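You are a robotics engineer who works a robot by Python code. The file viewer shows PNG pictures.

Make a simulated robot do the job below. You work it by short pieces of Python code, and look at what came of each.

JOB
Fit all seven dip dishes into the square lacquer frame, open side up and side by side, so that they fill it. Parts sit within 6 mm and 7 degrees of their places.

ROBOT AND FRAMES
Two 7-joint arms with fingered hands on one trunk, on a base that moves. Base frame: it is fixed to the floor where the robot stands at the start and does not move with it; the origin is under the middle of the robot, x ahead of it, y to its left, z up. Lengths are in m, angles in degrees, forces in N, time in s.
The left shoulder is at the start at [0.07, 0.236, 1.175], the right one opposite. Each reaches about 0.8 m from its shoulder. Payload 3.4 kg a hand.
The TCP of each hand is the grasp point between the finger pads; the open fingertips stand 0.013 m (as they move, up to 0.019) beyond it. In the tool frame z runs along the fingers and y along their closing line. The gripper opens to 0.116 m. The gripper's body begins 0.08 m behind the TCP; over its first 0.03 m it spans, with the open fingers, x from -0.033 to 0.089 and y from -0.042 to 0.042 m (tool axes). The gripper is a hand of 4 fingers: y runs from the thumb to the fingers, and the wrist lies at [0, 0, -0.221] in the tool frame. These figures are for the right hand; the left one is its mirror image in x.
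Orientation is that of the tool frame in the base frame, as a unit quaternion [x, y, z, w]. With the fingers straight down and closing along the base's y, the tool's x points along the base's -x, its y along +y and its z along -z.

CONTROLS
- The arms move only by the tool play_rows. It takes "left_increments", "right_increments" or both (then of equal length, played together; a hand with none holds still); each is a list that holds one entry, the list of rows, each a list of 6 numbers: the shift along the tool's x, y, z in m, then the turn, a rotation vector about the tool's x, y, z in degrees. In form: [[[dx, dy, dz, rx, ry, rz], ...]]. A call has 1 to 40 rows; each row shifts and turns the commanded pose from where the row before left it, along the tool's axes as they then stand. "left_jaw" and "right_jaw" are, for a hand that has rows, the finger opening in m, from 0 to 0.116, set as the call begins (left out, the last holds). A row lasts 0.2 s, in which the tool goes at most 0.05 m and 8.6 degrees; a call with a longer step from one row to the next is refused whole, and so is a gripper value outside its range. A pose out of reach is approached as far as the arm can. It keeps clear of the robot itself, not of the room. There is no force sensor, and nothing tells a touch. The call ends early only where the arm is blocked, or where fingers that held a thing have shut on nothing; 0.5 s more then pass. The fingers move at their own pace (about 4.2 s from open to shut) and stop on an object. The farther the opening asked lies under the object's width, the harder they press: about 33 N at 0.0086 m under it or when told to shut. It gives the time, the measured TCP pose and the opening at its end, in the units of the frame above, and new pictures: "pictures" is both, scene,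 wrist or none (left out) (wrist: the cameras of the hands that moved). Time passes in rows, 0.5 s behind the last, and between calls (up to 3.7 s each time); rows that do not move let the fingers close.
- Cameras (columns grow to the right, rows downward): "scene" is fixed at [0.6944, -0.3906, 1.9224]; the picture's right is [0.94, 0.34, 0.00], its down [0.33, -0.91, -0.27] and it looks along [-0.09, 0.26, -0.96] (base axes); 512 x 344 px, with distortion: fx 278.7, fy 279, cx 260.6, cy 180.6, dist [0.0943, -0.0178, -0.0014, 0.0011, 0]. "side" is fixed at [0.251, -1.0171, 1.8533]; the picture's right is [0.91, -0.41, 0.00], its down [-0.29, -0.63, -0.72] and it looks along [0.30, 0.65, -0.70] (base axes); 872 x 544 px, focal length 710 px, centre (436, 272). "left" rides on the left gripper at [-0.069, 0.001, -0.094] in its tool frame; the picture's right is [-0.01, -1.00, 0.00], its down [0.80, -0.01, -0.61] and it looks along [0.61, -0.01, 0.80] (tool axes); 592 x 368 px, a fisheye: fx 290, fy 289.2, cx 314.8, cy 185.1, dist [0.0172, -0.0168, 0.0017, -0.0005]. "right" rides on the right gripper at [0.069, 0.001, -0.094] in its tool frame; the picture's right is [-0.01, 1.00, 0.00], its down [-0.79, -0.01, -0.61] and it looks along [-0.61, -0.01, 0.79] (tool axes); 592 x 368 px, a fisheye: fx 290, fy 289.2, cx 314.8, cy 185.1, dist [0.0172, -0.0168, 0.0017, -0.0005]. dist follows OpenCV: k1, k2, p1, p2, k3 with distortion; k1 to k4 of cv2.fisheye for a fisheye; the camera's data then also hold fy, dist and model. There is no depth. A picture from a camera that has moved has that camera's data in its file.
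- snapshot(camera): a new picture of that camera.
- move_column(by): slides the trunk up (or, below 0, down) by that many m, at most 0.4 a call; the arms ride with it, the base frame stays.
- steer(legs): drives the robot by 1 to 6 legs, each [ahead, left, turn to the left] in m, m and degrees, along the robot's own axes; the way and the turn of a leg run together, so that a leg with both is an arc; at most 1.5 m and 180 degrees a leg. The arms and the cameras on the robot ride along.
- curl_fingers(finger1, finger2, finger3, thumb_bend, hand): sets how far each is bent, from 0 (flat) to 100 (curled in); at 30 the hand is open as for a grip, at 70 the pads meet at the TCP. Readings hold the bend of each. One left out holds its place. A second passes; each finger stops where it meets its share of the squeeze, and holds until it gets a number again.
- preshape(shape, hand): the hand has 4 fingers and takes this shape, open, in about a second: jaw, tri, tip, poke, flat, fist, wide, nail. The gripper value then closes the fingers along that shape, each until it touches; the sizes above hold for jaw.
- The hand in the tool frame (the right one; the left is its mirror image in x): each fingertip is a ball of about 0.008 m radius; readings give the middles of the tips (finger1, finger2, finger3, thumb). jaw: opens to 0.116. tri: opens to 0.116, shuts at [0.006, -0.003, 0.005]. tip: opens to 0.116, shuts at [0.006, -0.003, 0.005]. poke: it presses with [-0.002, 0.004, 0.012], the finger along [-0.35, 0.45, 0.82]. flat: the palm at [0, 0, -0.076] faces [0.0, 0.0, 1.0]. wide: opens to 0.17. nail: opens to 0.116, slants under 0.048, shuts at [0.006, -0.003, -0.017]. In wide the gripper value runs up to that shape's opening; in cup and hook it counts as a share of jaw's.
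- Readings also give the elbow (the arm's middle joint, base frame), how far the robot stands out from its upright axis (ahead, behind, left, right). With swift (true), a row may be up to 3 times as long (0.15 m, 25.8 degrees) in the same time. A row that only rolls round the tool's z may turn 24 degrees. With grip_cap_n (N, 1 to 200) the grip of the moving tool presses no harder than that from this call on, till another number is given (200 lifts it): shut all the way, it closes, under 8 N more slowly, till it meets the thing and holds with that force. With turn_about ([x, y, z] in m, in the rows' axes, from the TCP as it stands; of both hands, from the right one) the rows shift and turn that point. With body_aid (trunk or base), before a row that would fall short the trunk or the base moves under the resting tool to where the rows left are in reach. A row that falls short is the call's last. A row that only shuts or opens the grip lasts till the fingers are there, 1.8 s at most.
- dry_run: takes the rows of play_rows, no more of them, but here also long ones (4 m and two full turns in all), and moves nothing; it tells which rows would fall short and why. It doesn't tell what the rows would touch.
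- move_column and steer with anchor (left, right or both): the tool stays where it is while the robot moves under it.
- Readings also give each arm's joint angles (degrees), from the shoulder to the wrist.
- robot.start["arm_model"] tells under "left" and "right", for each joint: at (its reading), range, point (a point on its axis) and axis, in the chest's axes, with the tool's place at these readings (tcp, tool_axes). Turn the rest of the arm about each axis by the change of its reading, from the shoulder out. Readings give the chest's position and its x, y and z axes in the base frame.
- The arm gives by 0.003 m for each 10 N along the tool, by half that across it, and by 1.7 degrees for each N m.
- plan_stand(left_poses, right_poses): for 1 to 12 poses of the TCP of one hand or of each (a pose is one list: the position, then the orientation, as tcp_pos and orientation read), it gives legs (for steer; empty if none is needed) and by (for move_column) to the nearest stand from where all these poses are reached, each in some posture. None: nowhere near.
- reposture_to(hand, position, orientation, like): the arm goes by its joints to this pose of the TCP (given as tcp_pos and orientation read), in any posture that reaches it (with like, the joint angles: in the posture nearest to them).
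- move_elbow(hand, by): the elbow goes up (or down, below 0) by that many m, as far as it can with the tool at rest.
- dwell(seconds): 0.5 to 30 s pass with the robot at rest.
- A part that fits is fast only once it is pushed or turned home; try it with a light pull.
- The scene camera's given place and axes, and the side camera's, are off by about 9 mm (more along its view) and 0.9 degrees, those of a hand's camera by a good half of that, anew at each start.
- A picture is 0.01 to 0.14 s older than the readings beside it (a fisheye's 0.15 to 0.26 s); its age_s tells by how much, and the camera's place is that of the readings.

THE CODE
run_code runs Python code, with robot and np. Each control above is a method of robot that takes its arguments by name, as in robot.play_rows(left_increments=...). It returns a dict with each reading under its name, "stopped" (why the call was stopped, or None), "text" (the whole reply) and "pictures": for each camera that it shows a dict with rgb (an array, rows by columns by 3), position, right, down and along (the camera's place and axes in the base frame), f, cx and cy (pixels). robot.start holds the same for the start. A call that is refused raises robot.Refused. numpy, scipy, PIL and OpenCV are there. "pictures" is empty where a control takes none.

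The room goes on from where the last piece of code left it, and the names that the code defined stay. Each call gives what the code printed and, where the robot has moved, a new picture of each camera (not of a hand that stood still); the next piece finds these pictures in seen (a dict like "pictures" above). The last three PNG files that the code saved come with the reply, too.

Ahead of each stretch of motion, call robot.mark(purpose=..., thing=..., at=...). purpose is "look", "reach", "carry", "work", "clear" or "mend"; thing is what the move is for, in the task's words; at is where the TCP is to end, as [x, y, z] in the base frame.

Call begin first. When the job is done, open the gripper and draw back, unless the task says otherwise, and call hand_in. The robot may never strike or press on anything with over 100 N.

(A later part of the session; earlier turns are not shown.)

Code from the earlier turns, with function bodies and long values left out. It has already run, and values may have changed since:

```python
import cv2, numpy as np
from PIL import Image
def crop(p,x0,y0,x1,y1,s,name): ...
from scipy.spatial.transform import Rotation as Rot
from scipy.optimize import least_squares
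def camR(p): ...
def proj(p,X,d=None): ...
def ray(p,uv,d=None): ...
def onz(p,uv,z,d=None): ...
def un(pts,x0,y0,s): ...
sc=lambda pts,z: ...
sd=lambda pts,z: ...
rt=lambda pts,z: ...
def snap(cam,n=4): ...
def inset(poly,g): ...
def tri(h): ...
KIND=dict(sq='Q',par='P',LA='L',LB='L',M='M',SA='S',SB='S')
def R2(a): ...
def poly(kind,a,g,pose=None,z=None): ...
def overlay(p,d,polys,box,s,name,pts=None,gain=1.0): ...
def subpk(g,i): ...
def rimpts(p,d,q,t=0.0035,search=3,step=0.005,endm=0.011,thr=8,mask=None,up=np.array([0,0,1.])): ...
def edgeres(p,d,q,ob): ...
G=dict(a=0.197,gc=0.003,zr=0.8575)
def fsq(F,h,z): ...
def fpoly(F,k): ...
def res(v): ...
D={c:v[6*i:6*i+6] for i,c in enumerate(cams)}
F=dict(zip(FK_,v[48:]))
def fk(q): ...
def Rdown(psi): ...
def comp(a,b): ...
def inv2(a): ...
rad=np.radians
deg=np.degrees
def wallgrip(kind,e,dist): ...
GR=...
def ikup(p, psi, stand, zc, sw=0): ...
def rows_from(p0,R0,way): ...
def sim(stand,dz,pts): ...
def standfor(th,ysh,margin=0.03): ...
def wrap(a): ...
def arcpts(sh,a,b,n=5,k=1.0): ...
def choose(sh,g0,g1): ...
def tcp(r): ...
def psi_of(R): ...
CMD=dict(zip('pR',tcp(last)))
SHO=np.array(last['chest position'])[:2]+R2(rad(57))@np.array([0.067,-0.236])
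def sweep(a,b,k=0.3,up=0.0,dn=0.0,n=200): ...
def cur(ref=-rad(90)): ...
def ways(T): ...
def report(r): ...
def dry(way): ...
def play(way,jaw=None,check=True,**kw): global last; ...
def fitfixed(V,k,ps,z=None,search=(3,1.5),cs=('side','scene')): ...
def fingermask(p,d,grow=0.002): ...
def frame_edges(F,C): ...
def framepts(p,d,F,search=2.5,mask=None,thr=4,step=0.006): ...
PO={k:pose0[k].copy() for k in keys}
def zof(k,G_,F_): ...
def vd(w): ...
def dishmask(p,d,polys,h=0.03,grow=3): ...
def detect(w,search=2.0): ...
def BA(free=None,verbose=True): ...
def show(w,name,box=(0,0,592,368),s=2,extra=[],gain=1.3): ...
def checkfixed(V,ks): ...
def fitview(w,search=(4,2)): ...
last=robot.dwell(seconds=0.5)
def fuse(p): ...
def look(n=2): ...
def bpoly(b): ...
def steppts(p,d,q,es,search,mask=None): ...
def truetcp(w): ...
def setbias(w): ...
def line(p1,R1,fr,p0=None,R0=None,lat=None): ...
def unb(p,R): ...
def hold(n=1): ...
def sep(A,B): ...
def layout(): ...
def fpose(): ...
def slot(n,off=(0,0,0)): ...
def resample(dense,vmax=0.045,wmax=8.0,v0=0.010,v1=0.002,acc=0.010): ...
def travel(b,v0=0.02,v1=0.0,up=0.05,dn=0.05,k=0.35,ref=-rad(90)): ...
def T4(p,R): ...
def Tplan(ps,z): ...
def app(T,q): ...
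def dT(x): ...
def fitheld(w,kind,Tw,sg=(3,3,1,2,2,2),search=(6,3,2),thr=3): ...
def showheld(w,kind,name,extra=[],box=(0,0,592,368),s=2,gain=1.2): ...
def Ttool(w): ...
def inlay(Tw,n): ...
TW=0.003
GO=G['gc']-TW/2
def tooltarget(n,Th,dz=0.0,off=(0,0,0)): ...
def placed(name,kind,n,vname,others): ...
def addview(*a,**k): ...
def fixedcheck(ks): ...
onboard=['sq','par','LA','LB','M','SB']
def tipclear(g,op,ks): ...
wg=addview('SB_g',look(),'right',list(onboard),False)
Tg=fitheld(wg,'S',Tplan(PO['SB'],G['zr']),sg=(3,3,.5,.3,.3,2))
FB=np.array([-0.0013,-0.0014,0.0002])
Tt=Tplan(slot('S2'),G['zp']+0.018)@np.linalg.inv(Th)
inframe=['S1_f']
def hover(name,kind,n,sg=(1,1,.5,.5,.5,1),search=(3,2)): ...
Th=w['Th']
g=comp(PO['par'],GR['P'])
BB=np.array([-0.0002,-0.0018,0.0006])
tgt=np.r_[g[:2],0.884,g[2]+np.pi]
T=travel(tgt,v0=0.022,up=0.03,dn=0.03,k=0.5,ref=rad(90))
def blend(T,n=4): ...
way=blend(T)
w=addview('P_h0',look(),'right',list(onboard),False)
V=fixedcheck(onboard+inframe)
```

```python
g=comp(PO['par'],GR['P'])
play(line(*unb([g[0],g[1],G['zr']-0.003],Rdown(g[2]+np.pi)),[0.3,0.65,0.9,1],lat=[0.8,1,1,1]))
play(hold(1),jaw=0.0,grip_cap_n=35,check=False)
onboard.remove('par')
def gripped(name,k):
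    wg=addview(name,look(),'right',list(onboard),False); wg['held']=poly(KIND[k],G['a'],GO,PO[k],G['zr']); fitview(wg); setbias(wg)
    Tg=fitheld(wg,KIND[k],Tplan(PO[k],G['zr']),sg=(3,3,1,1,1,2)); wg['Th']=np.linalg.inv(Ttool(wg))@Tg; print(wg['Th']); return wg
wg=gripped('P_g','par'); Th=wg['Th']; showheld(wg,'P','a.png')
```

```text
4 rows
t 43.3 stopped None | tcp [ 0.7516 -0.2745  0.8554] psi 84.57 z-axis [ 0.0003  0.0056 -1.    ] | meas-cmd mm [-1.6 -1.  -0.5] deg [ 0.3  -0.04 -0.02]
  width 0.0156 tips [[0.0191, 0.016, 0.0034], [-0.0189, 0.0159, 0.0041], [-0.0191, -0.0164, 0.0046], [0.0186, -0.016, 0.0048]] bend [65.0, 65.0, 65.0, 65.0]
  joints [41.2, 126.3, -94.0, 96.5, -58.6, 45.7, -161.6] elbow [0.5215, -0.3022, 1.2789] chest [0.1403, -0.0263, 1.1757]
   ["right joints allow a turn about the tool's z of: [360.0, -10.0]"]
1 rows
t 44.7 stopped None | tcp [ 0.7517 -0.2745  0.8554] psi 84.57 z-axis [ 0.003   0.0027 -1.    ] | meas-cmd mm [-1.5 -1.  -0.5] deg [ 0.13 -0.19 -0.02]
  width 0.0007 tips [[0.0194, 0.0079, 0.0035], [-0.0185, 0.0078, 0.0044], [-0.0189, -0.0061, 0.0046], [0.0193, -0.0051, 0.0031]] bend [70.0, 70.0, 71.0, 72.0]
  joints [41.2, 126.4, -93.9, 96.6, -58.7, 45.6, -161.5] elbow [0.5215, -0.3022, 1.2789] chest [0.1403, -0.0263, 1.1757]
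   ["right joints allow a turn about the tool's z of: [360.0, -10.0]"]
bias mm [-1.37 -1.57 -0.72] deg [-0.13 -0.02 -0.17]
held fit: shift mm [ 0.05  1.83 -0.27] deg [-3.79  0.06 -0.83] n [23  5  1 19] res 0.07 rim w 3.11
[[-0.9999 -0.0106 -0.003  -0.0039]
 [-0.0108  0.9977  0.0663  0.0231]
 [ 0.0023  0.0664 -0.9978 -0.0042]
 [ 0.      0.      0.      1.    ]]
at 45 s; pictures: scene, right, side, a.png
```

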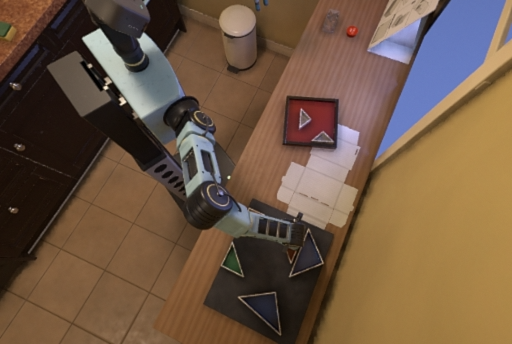

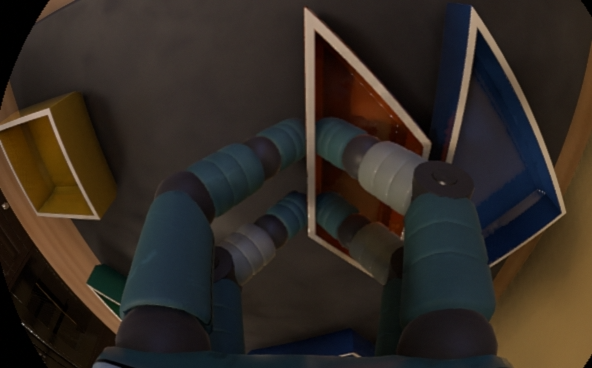

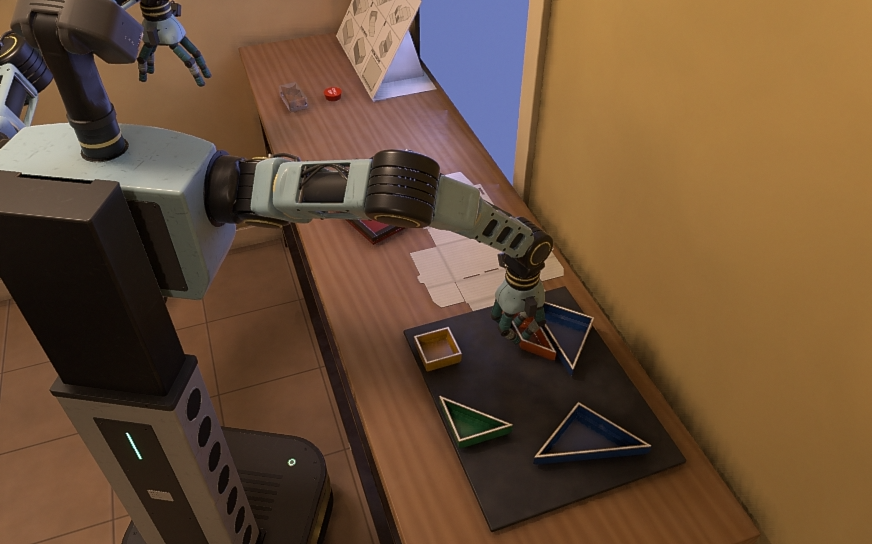

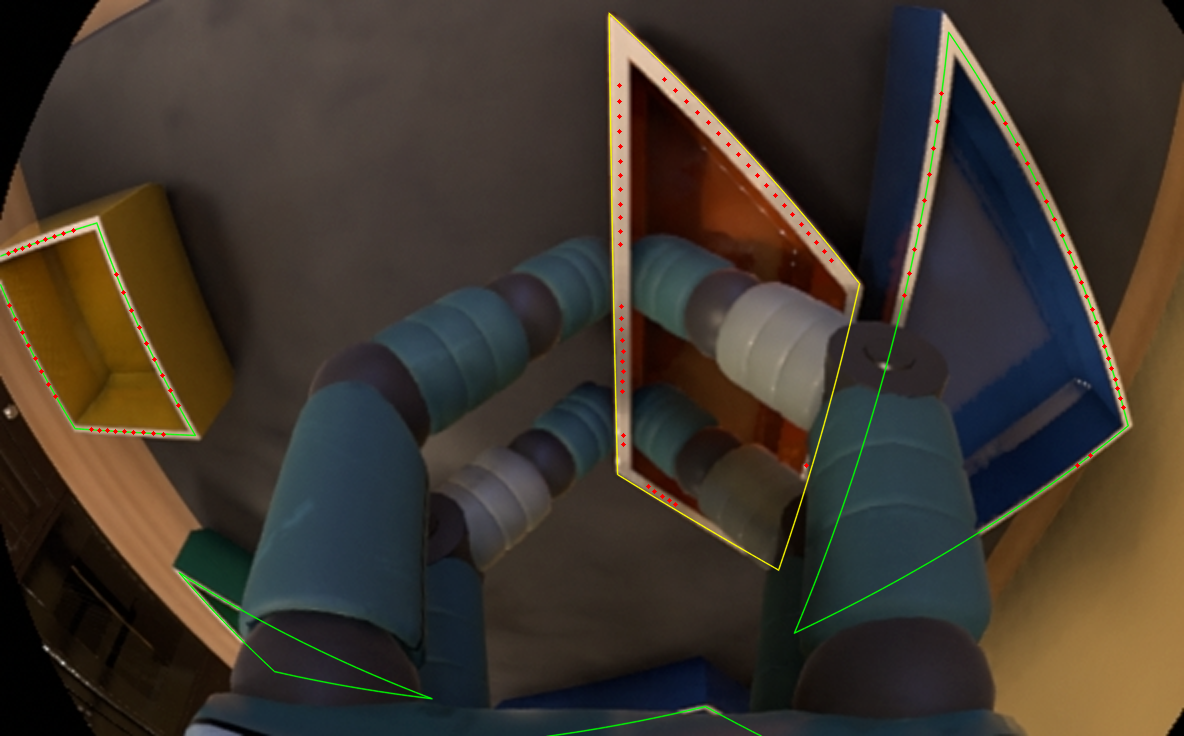

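```python
g1=comp(slot('P'),GR['P'])
robot.mark(purpose='carry',thing='parallelogram dip dish',at=[float(g1[0]),float(g1[1]),0.856])
play(line(CMD['p']+[-0.003,0.003,0.042],CMD['R'],[0.15,0.45,0.8,1],lat=[0,0.2,0.6,1]))
def hang(kind,Th,sg=(2,2,2,5,2,2),search=(10,4,2)):
    u=dict(name='tmp',p=look(),cam='right',pieces=[],frame=False,dv=np.zeros(6),ob={},fo={})
    Tw=fitheld(u,kind,Ttool(u)@Th,sg=sg,search=search); u['Th']=np.linalg.inv(Ttool(u))@Tw; print(u['Th'],'tilt in hand',deg(u['Th'][:2,2])); return u
u=hang('P',Th); showheld(u,'P','a.png')
```

```text
4 rows
t 46.0 stopped None | tcp [ 0.7494 -0.2714  0.8973] psi 84.57 z-axis [ 0.0001  0.0028 -1.    ] | meas-cmd mm [-0.8 -0.9 -0.6] deg [ 0.14 -0.03 -0.02]
  width 0.0008 tips [[0.0194, 0.0079, 0.0035], [-0.0185, 0.0078, 0.0044], [-0.0189, -0.0061, 0.0046], [0.0193, -0.0051, 0.0031]] bend [70.0, 70.0, 71.0, 72.0]
  joints [40.5, 132.1, -88.9, 99.7, -57.9, 50.7, -161.4] elbow [0.5037, -0.3081, 1.3001] chest [0.1402, -0.0264, 1.1757]
   ["right joints allow a turn about the tool's z of: [360.0, -10.0]"]
held fit: shift mm [-0.07  0.36 -0.29] deg [-1.97  0.95 -0.11] n [23  4  2 19] res 0.09 rim w 3.06
[[-0.9997 -0.0122 -0.0201 -0.0038]
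 [-0.0142  0.9948  0.1004  0.0234]
 [ 0.0187  0.1006 -0.9947 -0.0039]
 [ 0.      0.      0.      1.    ]] tilt in hand [-1.1491  5.7515]
at 46 s; pictures: scene, right, side, a.png
```

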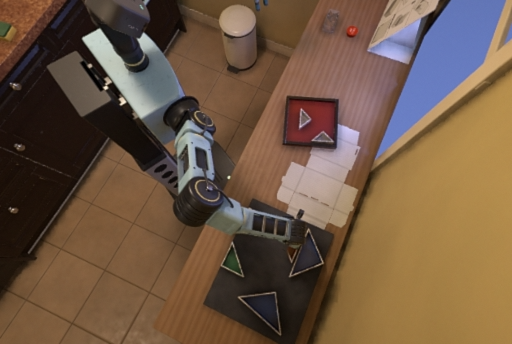

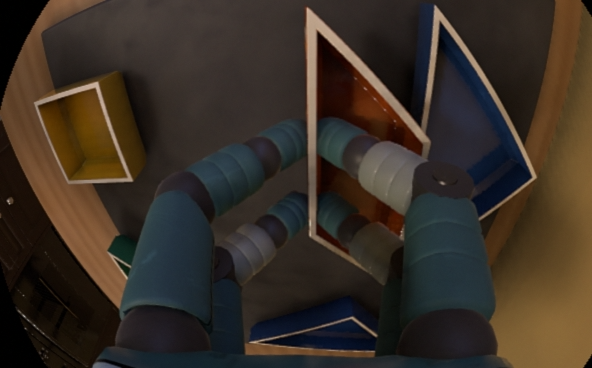

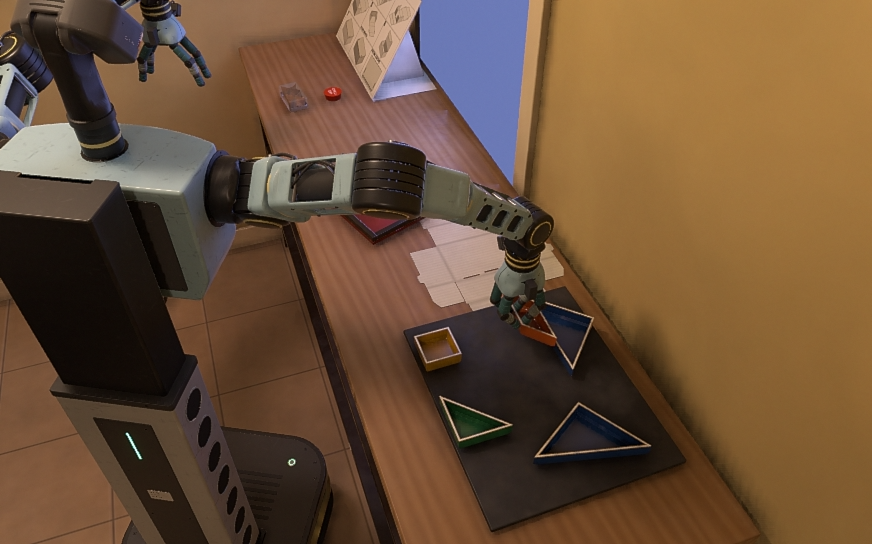

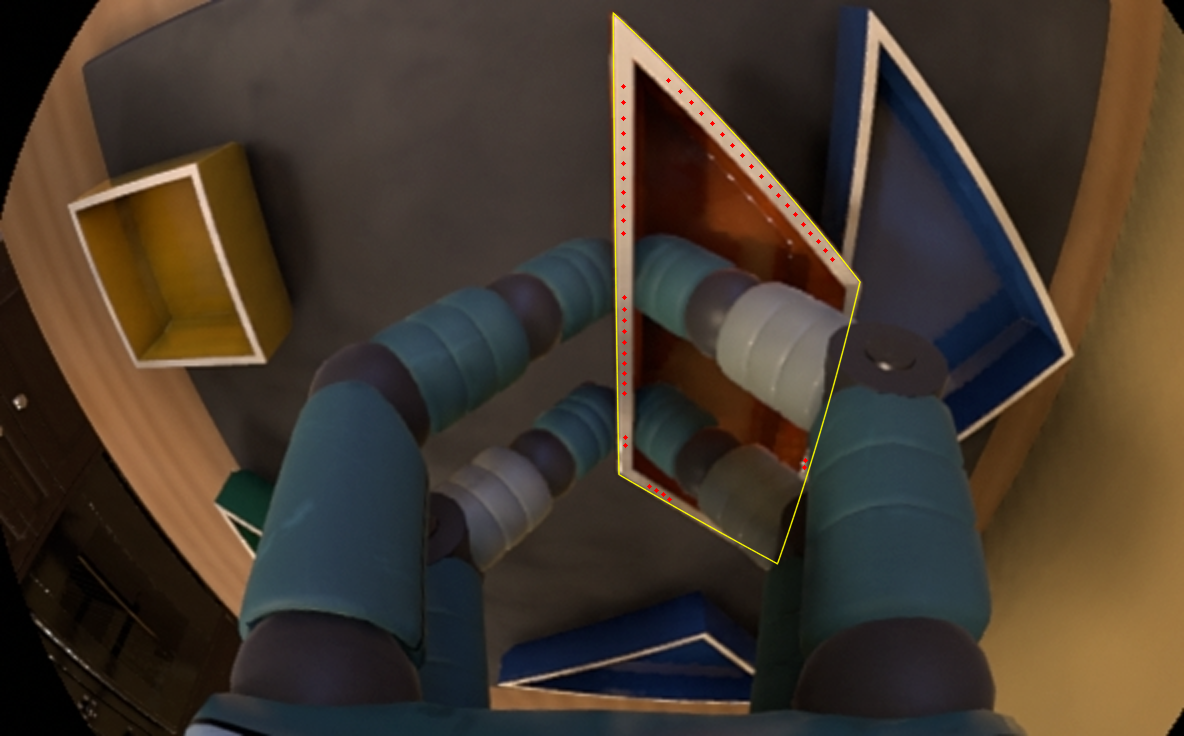

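```python
def fitheld(w,kind,Tw,sg=(3,3,1,2,2,2),search=(6,3,2),thr=3):
    p=w['p']; d=vd(w); m=fingermask(p,d,grow=-0.003) if kind!='S' else None; q=poly(kind,G['a'],G['gc'],z=0); sg=np.r_[np.array(sg[:3])/1000,rad(sg[3:])]; x=np.zeros(6); n=len(q)
    ang=[np.arccos(np.dot(*[(q[j%n]-q[i])/np.linalg.norm(q[j%n]-q[i]) for j in(i-1,i+1)])) for i in range(n)]; mg=[0.0015/np.tan(a/2)+0.002 for a in ang]; Ls=[np.linalg.norm(q[(i+1)%n]-q[i]) for i in range(n)]
    for sr in search:
        ob=rimpts(p,d,app(Tw@dT(x),q),t=TW,search=sr,step=0.0015,endm=0.002,thr=thr if kind=='S' else 8,mask=m)
        ob=[o for o in ob if mg[o[0]]<o[1]*Ls[o[0]]<Ls[o[0]]-mg[(o[0]+1)%n] and 0.0025<o[4]<0.0037]
        s=least_squares(lambda x:np.r_[edgeres(p,d,app(Tw@dT(x),q),ob)/0.5,x/sg],x,loss='soft_l1' if sr>2 else 'cauchy',x_scale=0.001); x=s.x
    print('held fit: shift mm',np.round(x[:3]*1000,2),'deg',np.round(deg(x[3:]),2),'n',np.bincount([o[0] for o in ob]),'res %.2f'%(np.median(np.abs(s.fun))*0.5),'rim w %.2f'%(np.median([o[4] for o in ob])*1000))
    Tw=Tw@dT(x); w['held']=app(Tw,poly(kind,G['a'],GO,z=0)); w['heldob']=ob; w['Tw']=Tw
    return Tw
u=hang('P',u['Th'],search=(3,2,2))
showheld(u,'P','a.png',box=(280,0,450,300),s=4,extra=[(app(u['Tw'],poly('P',G['a'],GO,z=-0.02)),(0,255,255))])
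crop(np.clip(u['p']['f32']*1.5,0,255).astype(np.uint8),280,0,450,300,4,'b.png')
Image.fromarray(np.hstack([np.array(Image.open('a.png')),np.array(Image.open('b.png'))])).save('c.png')
import os; os.remove('a.png'); os.remove('b.png')
```

```text
held fit: shift mm [0.1  0.05 0.19] deg [ 2.57 -0.75 -0.04] n [56 19  4 36] res 0.08 rim w 3.10
[[-0.9999 -0.0135 -0.0065 -0.0039]
 [-0.0138  0.9983  0.0559  0.0235]
 [ 0.0057  0.056  -0.9984 -0.0041]
 [ 0.      0.      0.      1.    ]] tilt in hand [-0.3696  3.2045]
at 46 s; pictures: c.png
```

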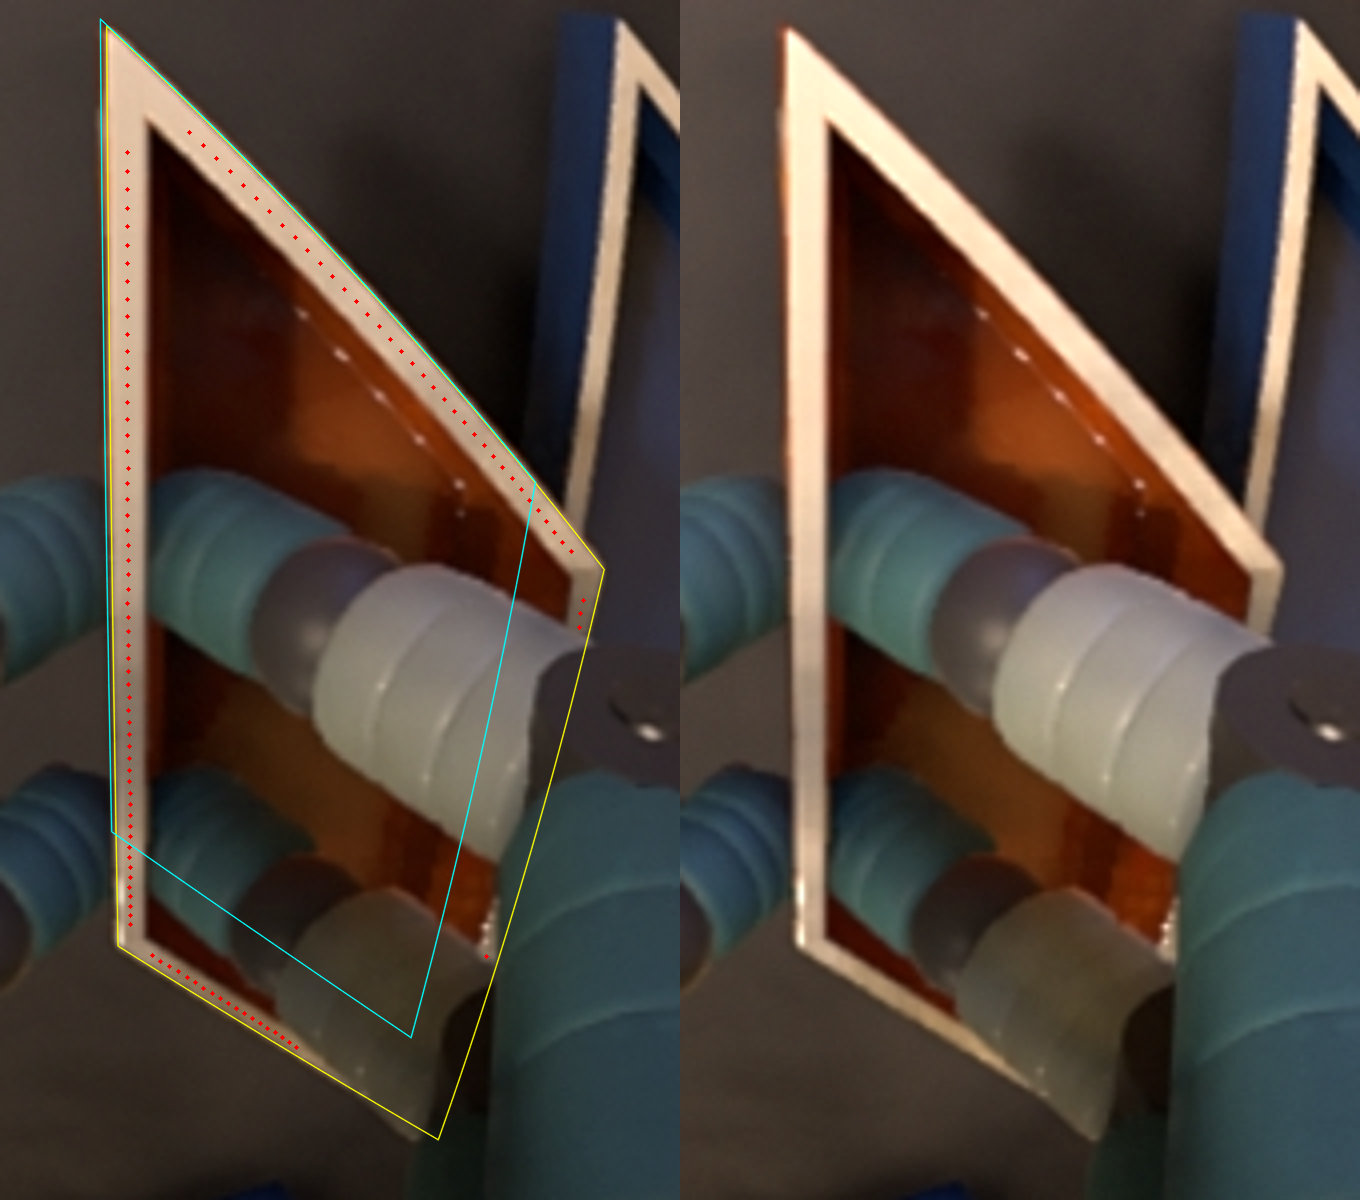

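```python
Th=u['Th']
def carry(n,Th,dz=0.037,FB=np.array([-0.002,-0.001,0.0]),v0=0.0,up=0.015,dn=0.02,k=0.5,ref0=rad(90),ref1=rad(90),off=(0,0,0)):
    Tt=Tplan(slot(n,off),G['zp']+dz)@np.linalg.inv(Th); ps=ref1+wrap(psi_of(Tt)-ref1)
    T=travel(np.r_[Tt[:3,3]-FB,ps],v0=v0,up=up,dn=dn,k=k,ref=ref0)
    r0=Rot.from_matrix(Rdown(psi_of(CMD['R'])).T@CMD['R']).as_rotvec(); r1=Rot.from_matrix(Rdown(ps).T@Tt[:3,:3]).as_rotvec()
    s=np.cumsum(np.linalg.norm(np.diff(np.vstack([CMD['p'][:2],T[:,:2]]),axis=0),axis=1)); s/=s[-1]
    print(np.c_[T[:,:3],deg(T[:,3])].round(3)[[0,1,2,len(T)//2,-5,-4,-3,-1]])
    return [(t[:3],Rdown(t[3])@Rot.from_rotvec(r0*(1-f)+r1*f).as_matrix()) for t,f in zip(T,s)]
play(carry('P',Th))
def gaps(Tw,kind):
    out=[]
    for z in (0,-0.02):
        q=app(Tw,poly(kind,G['a'],GO,z=z))[:,:2]; l=(q-fpose()[:2])@R2(fpose()[2])
        o={k:sep(q,poly(KIND[k],G['a'],GO,PO[k]))[0] for k in inframe}
        o.update({'x+':F['hi']-l[:,0].max(),'x-':F['hi']+l[:,0].min(),'y+':F['hi']-l[:,1].max(),'y-':F['hi']+l[:,1].min()})
        print('  gaps at',z,{k:round(float(x*1000),1) for k,x in o.items() if x<0.009})
w=hover('P_h','P','P',sg=(1,1,1,2,1,1)); gaps(w['Tw'],'P'); showheld(w,'P','a.png')
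```

```text
[[  0.751  -0.262   0.901  84.939]
 [  0.752  -0.242   0.903  85.694]
 [  0.752  -0.213   0.905  86.82 ]
 [  0.686   0.082   0.906  98.134]
 [  0.607   0.217   0.898 104.103]
 [  0.595   0.232   0.895 104.868]
 [  0.589   0.239   0.893 105.241]
 [  0.588   0.241   0.891 105.325]]
18 rows
t 50.1 stopped None | tcp [0.5856 0.2402 0.8911] psi 105.51 z-axis [ 0.0548  0.006  -0.9985] | meas-cmd mm [-1.9 -0.9  0.5] deg [-0.16  0.05  0.19]
  width 0.0008 tips [[0.0194, 0.0079, 0.0035], [-0.0185, 0.0078, 0.0044], [-0.0189, -0.0061, 0.0046], [0.0193, -0.0051, 0.0031]] bend [70.0, 70.0, 71.0, 72.0]
  joints [48.1, 46.5, -49.5, 106.4, -118.3, 104.1, -92.6] elbow [0.6185, -0.0619, 1.0515] chest [0.1402, -0.0238, 1.1747]
   ["right joints allow a turn about the tool's z of: [270.0, -80.0]"]
held fit: shift mm [-0.    0.37 -0.74] deg [-1.53 -0.21  0.15] n [56 17  5 36] res 0.05 rim w 3.16
view dv [ 0.93 -0.73  1.23] [-0.04 -0.14 -0.18]
bias mm [-1.62 -0.72 -0.61] deg [-0.22  0.3   0.26]
P off place (layout axes) mm [-0.18  1.1 ] deg 0.40 rim above seat mm 35.3 tilt [1.72 0.81]
  gaps at 0 {'S2_f': -0.1, 'x-': 4.2, 'y-': 3.2}
  gaps at -0.02 {'S2_f': 0.6, 'x-': 4.3, 'y-': 2.6}
at 50 s; pictures: scene, right, side, a.png
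```

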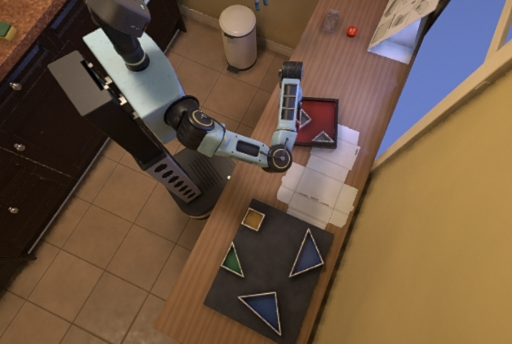

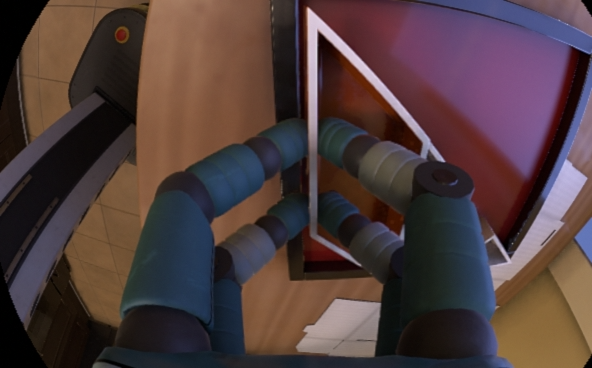

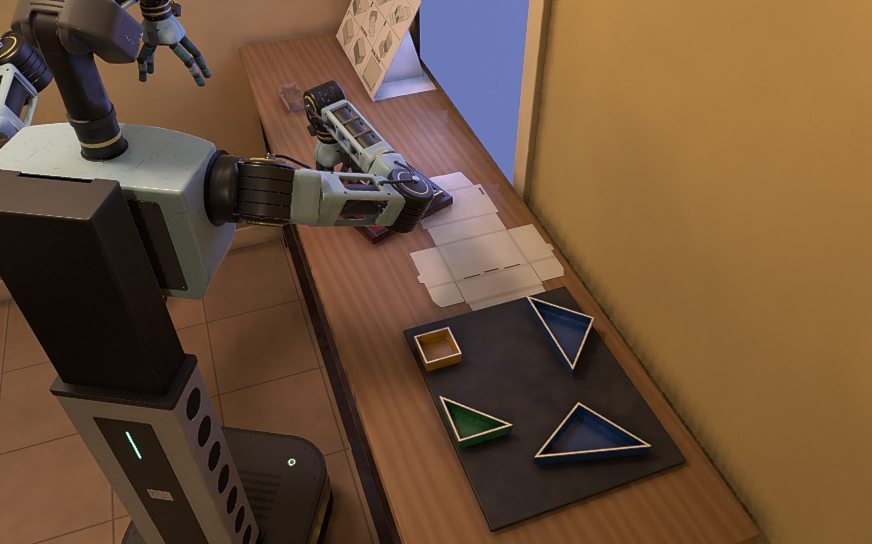

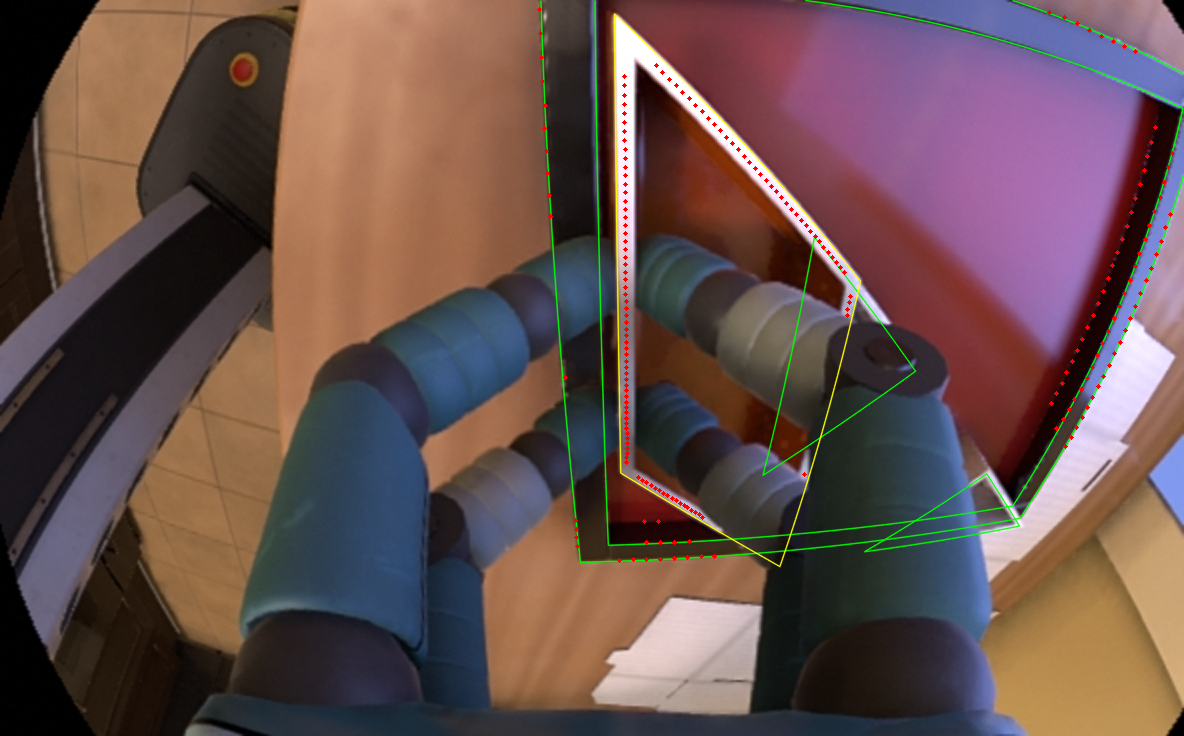

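```python
Th=w['Th']; off=np.array([0.0002,-0.0006,rad(-0.15)])
play(line(*tooltarget('P',Th,0.005,off),[0.12,0.35,0.65,0.9,0.995,1],lat=[0.7,1,1,1,1,1]))
w=hover('P_d','P','P',sg=(1,1,1,2,1,1)); gaps(w['Tw'],'P'); showheld(w,'P','a.png')
def tipz(w): t,R=truetcp(w); print('  tip bottoms over frame top mm',np.round(((w['p']['tips']@R.T+t)[:,2]-0.0075-F['zt'])*1000,1))
tipz(w)
```

```text
6 rows
t 51.4 stopped None | tcp [0.5846 0.2397 0.8603] psi 104.88 z-axis [ 0.0826  0.0222 -0.9963] | meas-cmd mm [-1.5 -0.9  0.7] deg [0.01 0.18 0.11]
  width 0.0008 tips [[0.0194, 0.0079, 0.0035], [-0.0185, 0.0078, 0.0044], [-0.0189, -0.0061, 0.0046], [0.0193, -0.0051, 0.0031]] bend [70.0, 70.0, 71.0, 72.0]
  joints [45.3, 46.8, -51.9, 106.6, -122.5, 99.6, -91.6] elbow [0.6121, -0.0649, 1.043] chest [0.1402, -0.0239, 1.1747]
   ["right joints allow a turn about the tool's z of: [280.0, -80.0]"]
held fit: shift mm [-0.18  0.03  0.11] deg [-0.56  0.12  0.1 ] n [56 16  1 36] res 0.06 rim w 3.14
view dv [-0.    0.51 -0.65] [-0.18 -0.03 -0.2 ]
bias mm [-1.4  -0.8   2.11] deg [-0.18  0.27  0.28]
P off place (layout axes) mm [ 0.17 -0.39] deg -0.00 rim above seat mm 8.0 tilt [ 0.54 -0.01]
  gaps at 0 {'S2_f': 1.9, 'x-': 4.4, 'y-': 2.2}
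  gaps at -0.02 {'S2_f': 2.1, 'x-': 4.3, 'y-': 2.0}
  tip bottoms over frame top mm [8.1 7.3 5.9 7.4]
at 51 s; pictures: scene, right, side, a.png
```

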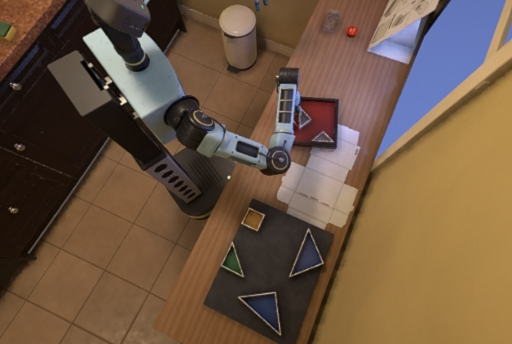

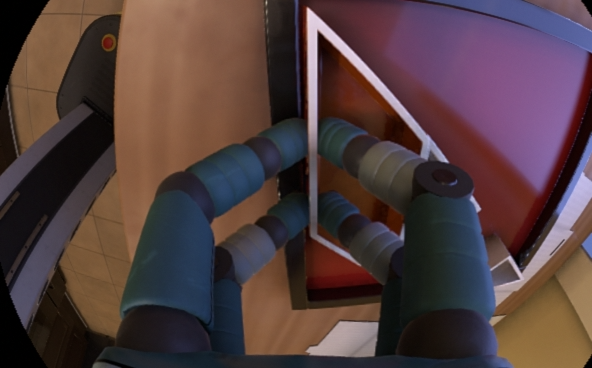

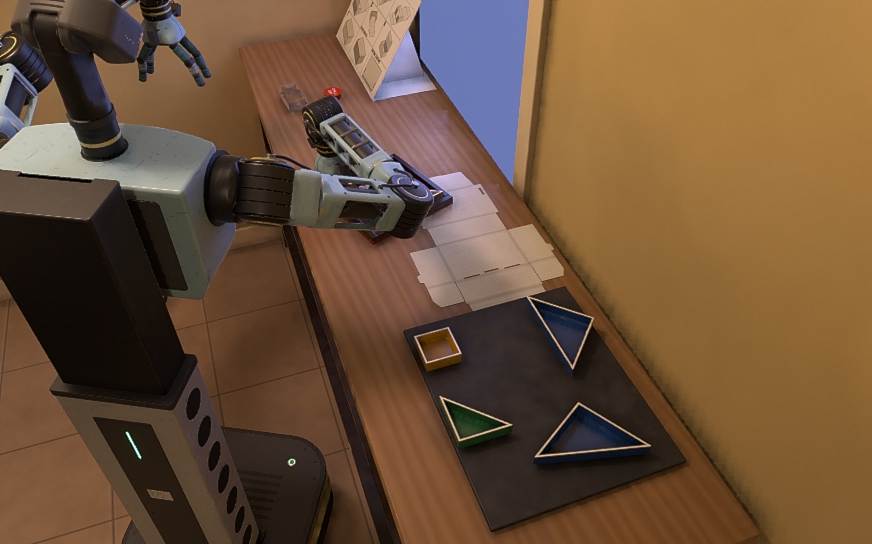

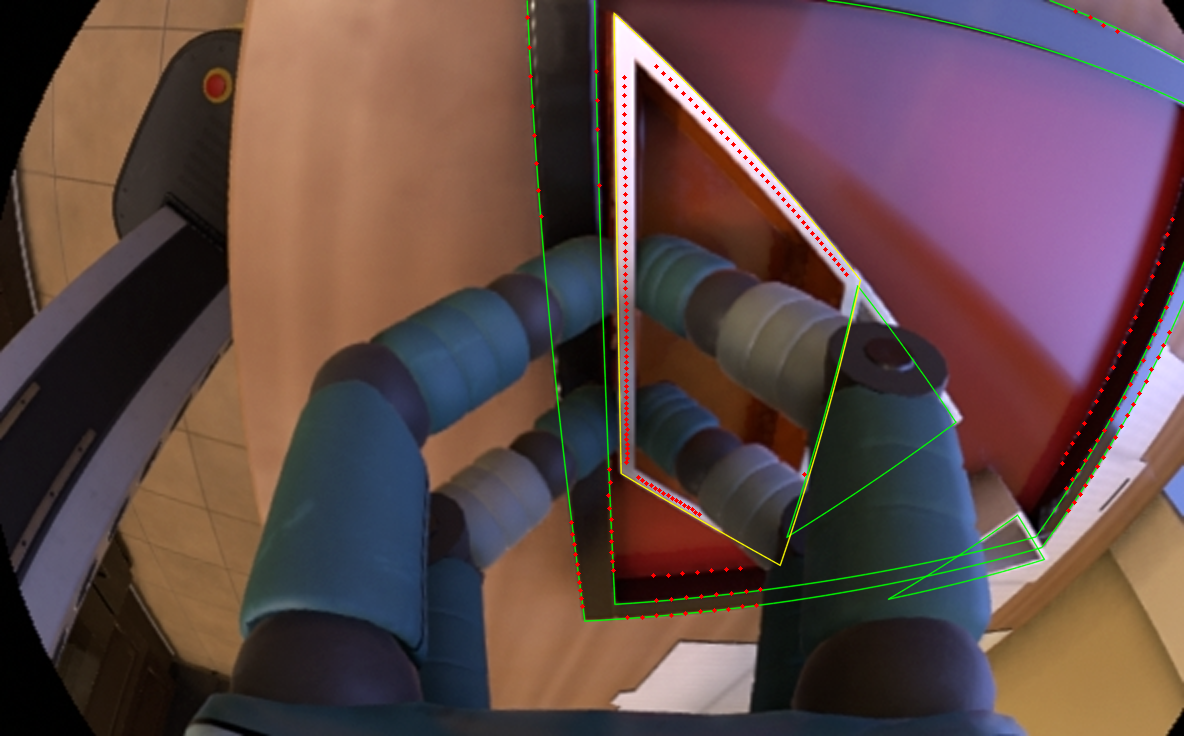

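```python
play(line(CMD['p']+[0,0,-0.0068],CMD['R'],[0.45,0.85,1]))
robot.mark(purpose='clear',thing='parallelogram dip dish',at=[float(CMD['p'][0]),float(CMD['p'][1]),0.885])
play(hold(1),jaw=0.014,check=False)
w=placed('P_f','P','P','P_r',inframe); gaps(Tplan(PO['P_f'],G['zp']),'P'); inframe.append('P_f'); tipz(w); show(w,'a.png')
```

```text
3 rows
t 52.2 stopped None | tcp [0.5833 0.2387 0.8565] psi 104.88 z-axis [ 0.0826  0.0222 -0.9963] | meas-cmd mm [-2.8 -1.9  3.7] deg [0.01 0.18 0.11]
  width 0.0009 tips [[0.0194, 0.0079, 0.0035], [-0.0185, 0.0078, 0.0044], [-0.0192, -0.005, 0.0032], [0.0193, -0.0051, 0.0031]] bend [70.0, 70.0, 71.0, 72.0]
  joints [44.8, 46.7, -52.3, 106.3, -123.0, 98.8, -91.6] elbow [0.6114, -0.0661, 1.0434] chest [0.1394, -0.0249, 1.1756]
   ["right joints allow a turn about the tool's z of: [280.0, -80.0]"]
1 rows
t 53.6 stopped None | tcp [0.585  0.2391 0.8557] psi 104.98 z-axis [ 0.0823  0.0251 -0.9963] | meas-cmd mm [-1.1 -1.5  2.9] deg [0.17 0.2  0.21]
  width 0.013 tips [[0.0188, 0.0085, 0.0023], [-0.0197, 0.0076, 0.0021], [-0.0185, -0.0077, 0.0014], [0.0195, -0.0085, 0.0021]] bend [71.0, 71.0, 71.0, 67.0]
  joints [44.7, 46.8, -52.3, 106.2, -123.0, 98.6, -91.6] elbow [0.6114, -0.0661, 1.0434] chest [0.1393, -0.0246, 1.1753]
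   ["right joints allow a turn about the tool's z of: [280.0, -80.0]"]
held fit: shift mm [-0.01  0.8  -1.18] deg [0.08 0.12 1.03] n [53  7 13 36] res 0.06 rim w 3.17
held fit: shift mm [-0.91  0.83 -0.76] deg [-0.03 -0.    1.13] n [51  5 12 36] res 0.06 rim w 3.16
{'a': 0.199, 'gc': 0.0027, 'zr': 0.8597, 'zp': 0.8591, 'x': 0.6875, 'y': 0.2368, 'yaw': 0.2538, 'hi': 0.1012, 'ho': 0.1136, 'zt': 0.8432, 'zf': 0.8317, 'zb': 0.8231} yaw 14.54 sd mm [0.45 0.06 0.59 0.6  0.3  0.3  1.3  0.14 0.15 0.6  0.61 0.76]
mount [ 2.49  0.19 -3.44] [ 0.35 -0.25  0.05] sd [0.23 0.3  0.54]
  P_h0 [ 0.3  -0.42 -0.93] [-0.28  0.22  0.04] rim 121 0.06 frame 0 
  P_g [-0.14 -0.18  0.2 ] [-0.12 -0.02  0.1 ] rim 68 0.05 frame 0 
  P_h [ 0.95 -0.73  1.34] [-0.02 -0.15 -0.15] rim 0  frame 104 0.24
  P_d [-0.04  0.55 -0.62] [-0.18 -0.02 -0.19] rim 0  frame 118 0.22
  P_r [ 0.16 -0.22 -0.3 ] [-0.1  -0.11 -0.21] rim 17 0.04 frame 115 0.23
bias mm [-1.76 -0.64  3.  ] deg [0.03 0.42 0.26]
P off place (layout axes) mm [-0.39  0.7 ] deg 1.11 rim above seat mm 0.0 tilt [ 0. -0.]
  gaps at 0 {'S2_f': -0.5, 'x-': 4.2, 'y-': 1.9}
  gaps at -0.02 {'S2_f': -0.5, 'x-': 4.2, 'y-': 1.9}
  tip bottoms over frame top mm [3.5 3.5 3.  2.3]
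at 54 s; pictures: scene, right, side, a.png
```

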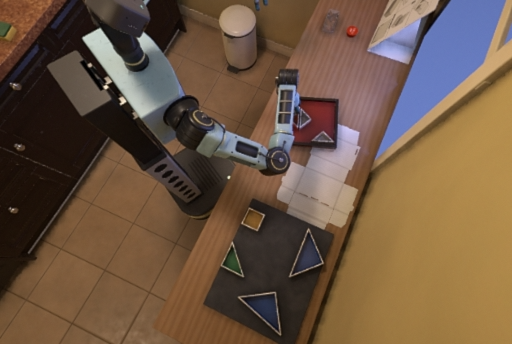

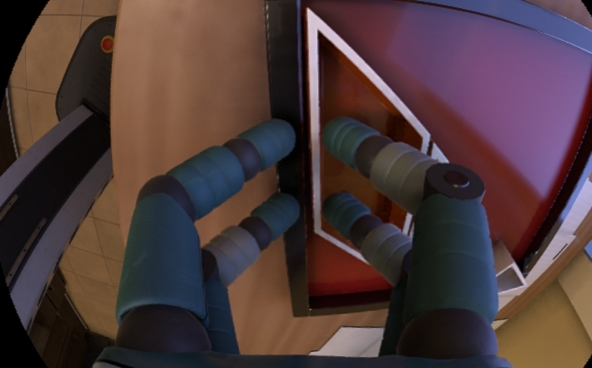

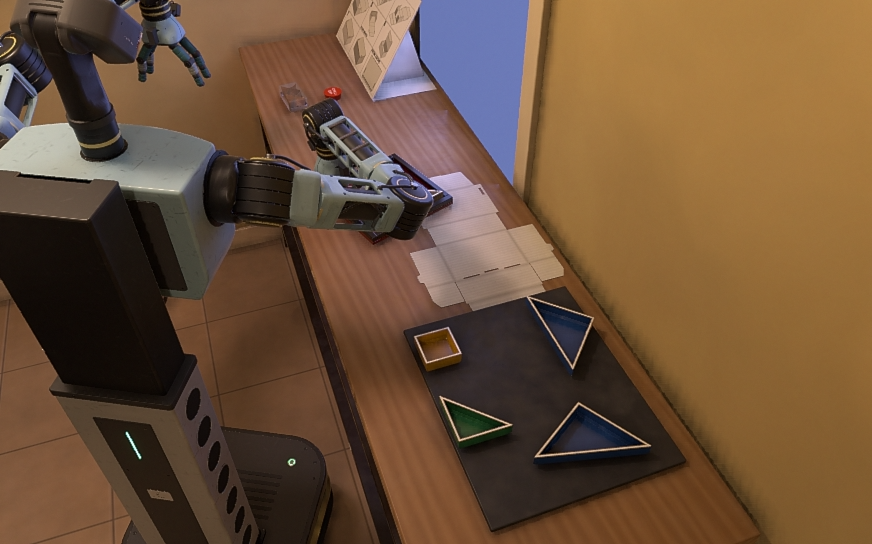

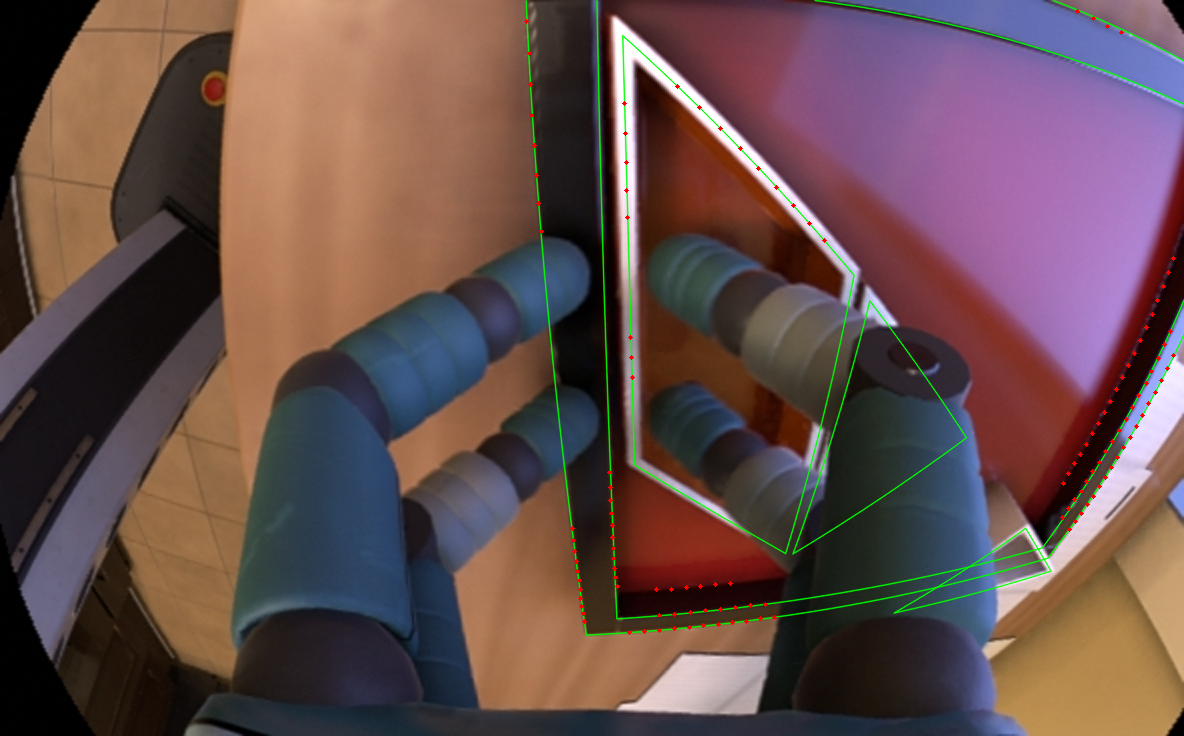

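```python
GR['L2']=np.array([0,0.0003,0]); g=comp(PO['LB'],GR['L2']); print(g,np.linalg.norm(g[:2]-SHO))
BB=np.array([-0.0008,-0.0018,0.0006])
tgt=np.r_[g[:2],0.884,g[2]]; tgt[:3]-=BB
T=travel(tgt,v0=0.026,up=0.035,dn=0.03,k=0.4,ref=rad(90)); print(np.c_[T[:,:3],deg(T[:,3])].round(3)[[0,1,2,3,-5,-4,-3,-1]])
way=blend(T); print(dry(way+[(tgt[:3]-[0,0,0.028],Rdown(g[2]))]))
```

```text
[ 0.7501 -0.5172 -0.3192] 0.5640347653469674
[[  0.586   0.241   0.863 104.774]
 [  0.587   0.239   0.882 104.425]
 [  0.603   0.215   0.89   99.324]
 [  0.624   0.182   0.895  92.436]
 [  0.757  -0.485   0.893 -13.586]
 [  0.753  -0.504   0.889 -16.576]
 [  0.751  -0.514   0.886 -18.004]
 [  0.751  -0.515   0.883 -18.288]]
every row is in reach
at 54 s; pictures: scene, side
```

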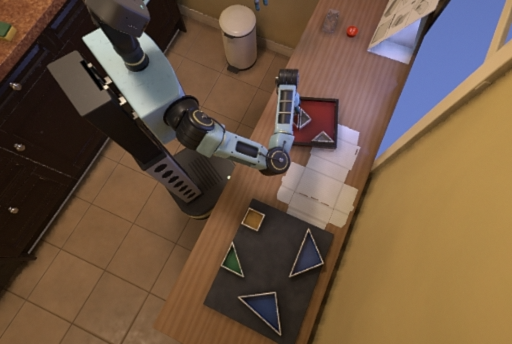

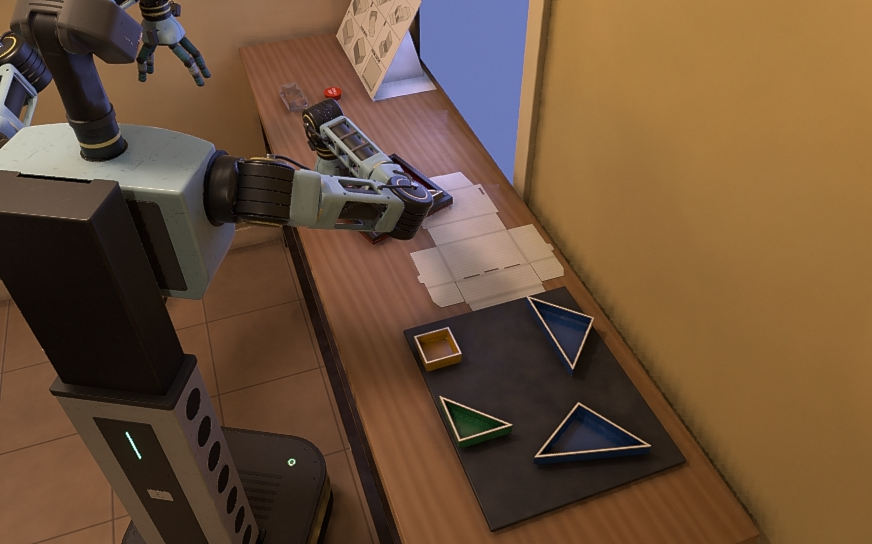

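```python
play(way[:2])
robot.mark(purpose='reach',thing='large triangular dip dish',at=[float(g[0]),float(g[1]),0.858])
play(way[2:],jaw=0.096)
w=addview('LB_h',look(),'right',list(onboard),False); fitview(w); detect(w,2); BA(); setbias(w)
V=fixedcheck(onboard+inframe); show(w,'a.png')
overlay(V['side'],D['side'],[poly(KIND[k],G['a'],G['gc'],PO[k],G['zp']) for k in inframe],(310,145,465,250),7,'b.png')
```

```text
2 rows
t 54.7 stopped None | tcp [0.5865 0.2376 0.8826] psi 104.48 z-axis [ 0.0851  0.025  -0.9961] | meas-cmd mm [-0.7 -1.4  0.7] deg [0.18 0.04 0.05]
  width 0.0148 tips [[0.0186, 0.0152, 0.0045], [-0.019, 0.0151, 0.0045], [-0.0191, -0.0162, 0.0049], [0.0194, -0.0144, 0.0055]] bend [65.0, 65.0, 65.0, 65.0]
  joints [47.1, 47.6, -50.7, 108.1, -120.3, 102.1, -90.7] elbow [0.6191, -0.0667, 1.0517] chest [0.1399, -0.0245, 1.1754]
   ["right joints allow a turn about the tool's z of: [270.0, -80.0]"]
22 rows
t 59.2 stopped None | tcp [ 0.751  -0.5162  0.8826] psi -18.30 z-axis [ 0.0006  0.004  -1.    ] | meas-cmd mm [ 0.1 -0.8 -0.8] deg [ 0.23 -0.04 -0.01]
  width 0.0959 tips [[0.0189, 0.0562, 0.0051], [-0.0192, 0.0567, 0.0045], [-0.0194, -0.0565, 0.0042], [0.0189, -0.0559, 0.0049]] bend [37.0, 37.0, 37.0, 37.0]
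  joints [69.0, 116.5, -130.2, 35.7, -32.6, 68.7, -111.0] elbow [0.5327, -0.3214, 1.1932] chest [0.1403, -0.0273, 1.175]
   ["right joints allow a turn about the tool's z of: [290.0, -60.0]"]
{'a': 0.1993, 'gc': 0.0027, 'zr': 0.8594, 'zp': 0.859, 'x': 0.6875, 'y': 0.2368, 'yaw': 0.254, 'hi': 0.1012, 'ho': 0.1137, 'zt': 0.8431, 'zf': 0.8316, 'zb': 0.8229} yaw 14.55 sd mm [0.42 0.05 0.58 0.6  0.3  0.3  1.27 0.14 0.15 0.6  0.6  0.76]
mount [ 2.45  0.24 -3.38] [ 0.38 -0.24  0.04] sd [0.22 0.3  0.53]
  P_g [ 0.02 -0.42  0.33] [-0.13 -0.02  0.11] rim 68 0.06 frame 0 
  P_h [ 0.93 -0.74  1.37] [-0.03 -0.15 -0.15] rim 0  frame 104 0.24
  P_d [-0.05  0.54 -0.6 ] [-0.19 -0.03 -0.19] rim 0  frame 118 0.22
  P_r [ 0.15 -0.23 -0.28] [-0.11 -0.11 -0.21] rim 17 0.04 frame 115 0.23
  LB_h [-0.13  1.51 -0.68] [ 0.01  0.07 -0.04] rim 169 0.1 frame 0 
bias mm [-0.92 -0.43  1.57] deg [ 0.23 -0.05  0.03]
   sq [0.1 0.1] 0.07 0.08 72
   LA [-0.1 -0.1] 0.02 0.05 111
   LB [-0.  -0.1] 0.01 0.06 93
   M [0.1 0. ] -0.04 0.03 50
   S1_f [ 0.1 -0.2] 0.42 0.05 58
   S2_f [ 0.4 -0.4] 1.4 0.08 55
   P_f [-3.8 -1.7] -1.08 0.1 78
at 59 s; pictures: scene, right, side, a.png, b.png
```

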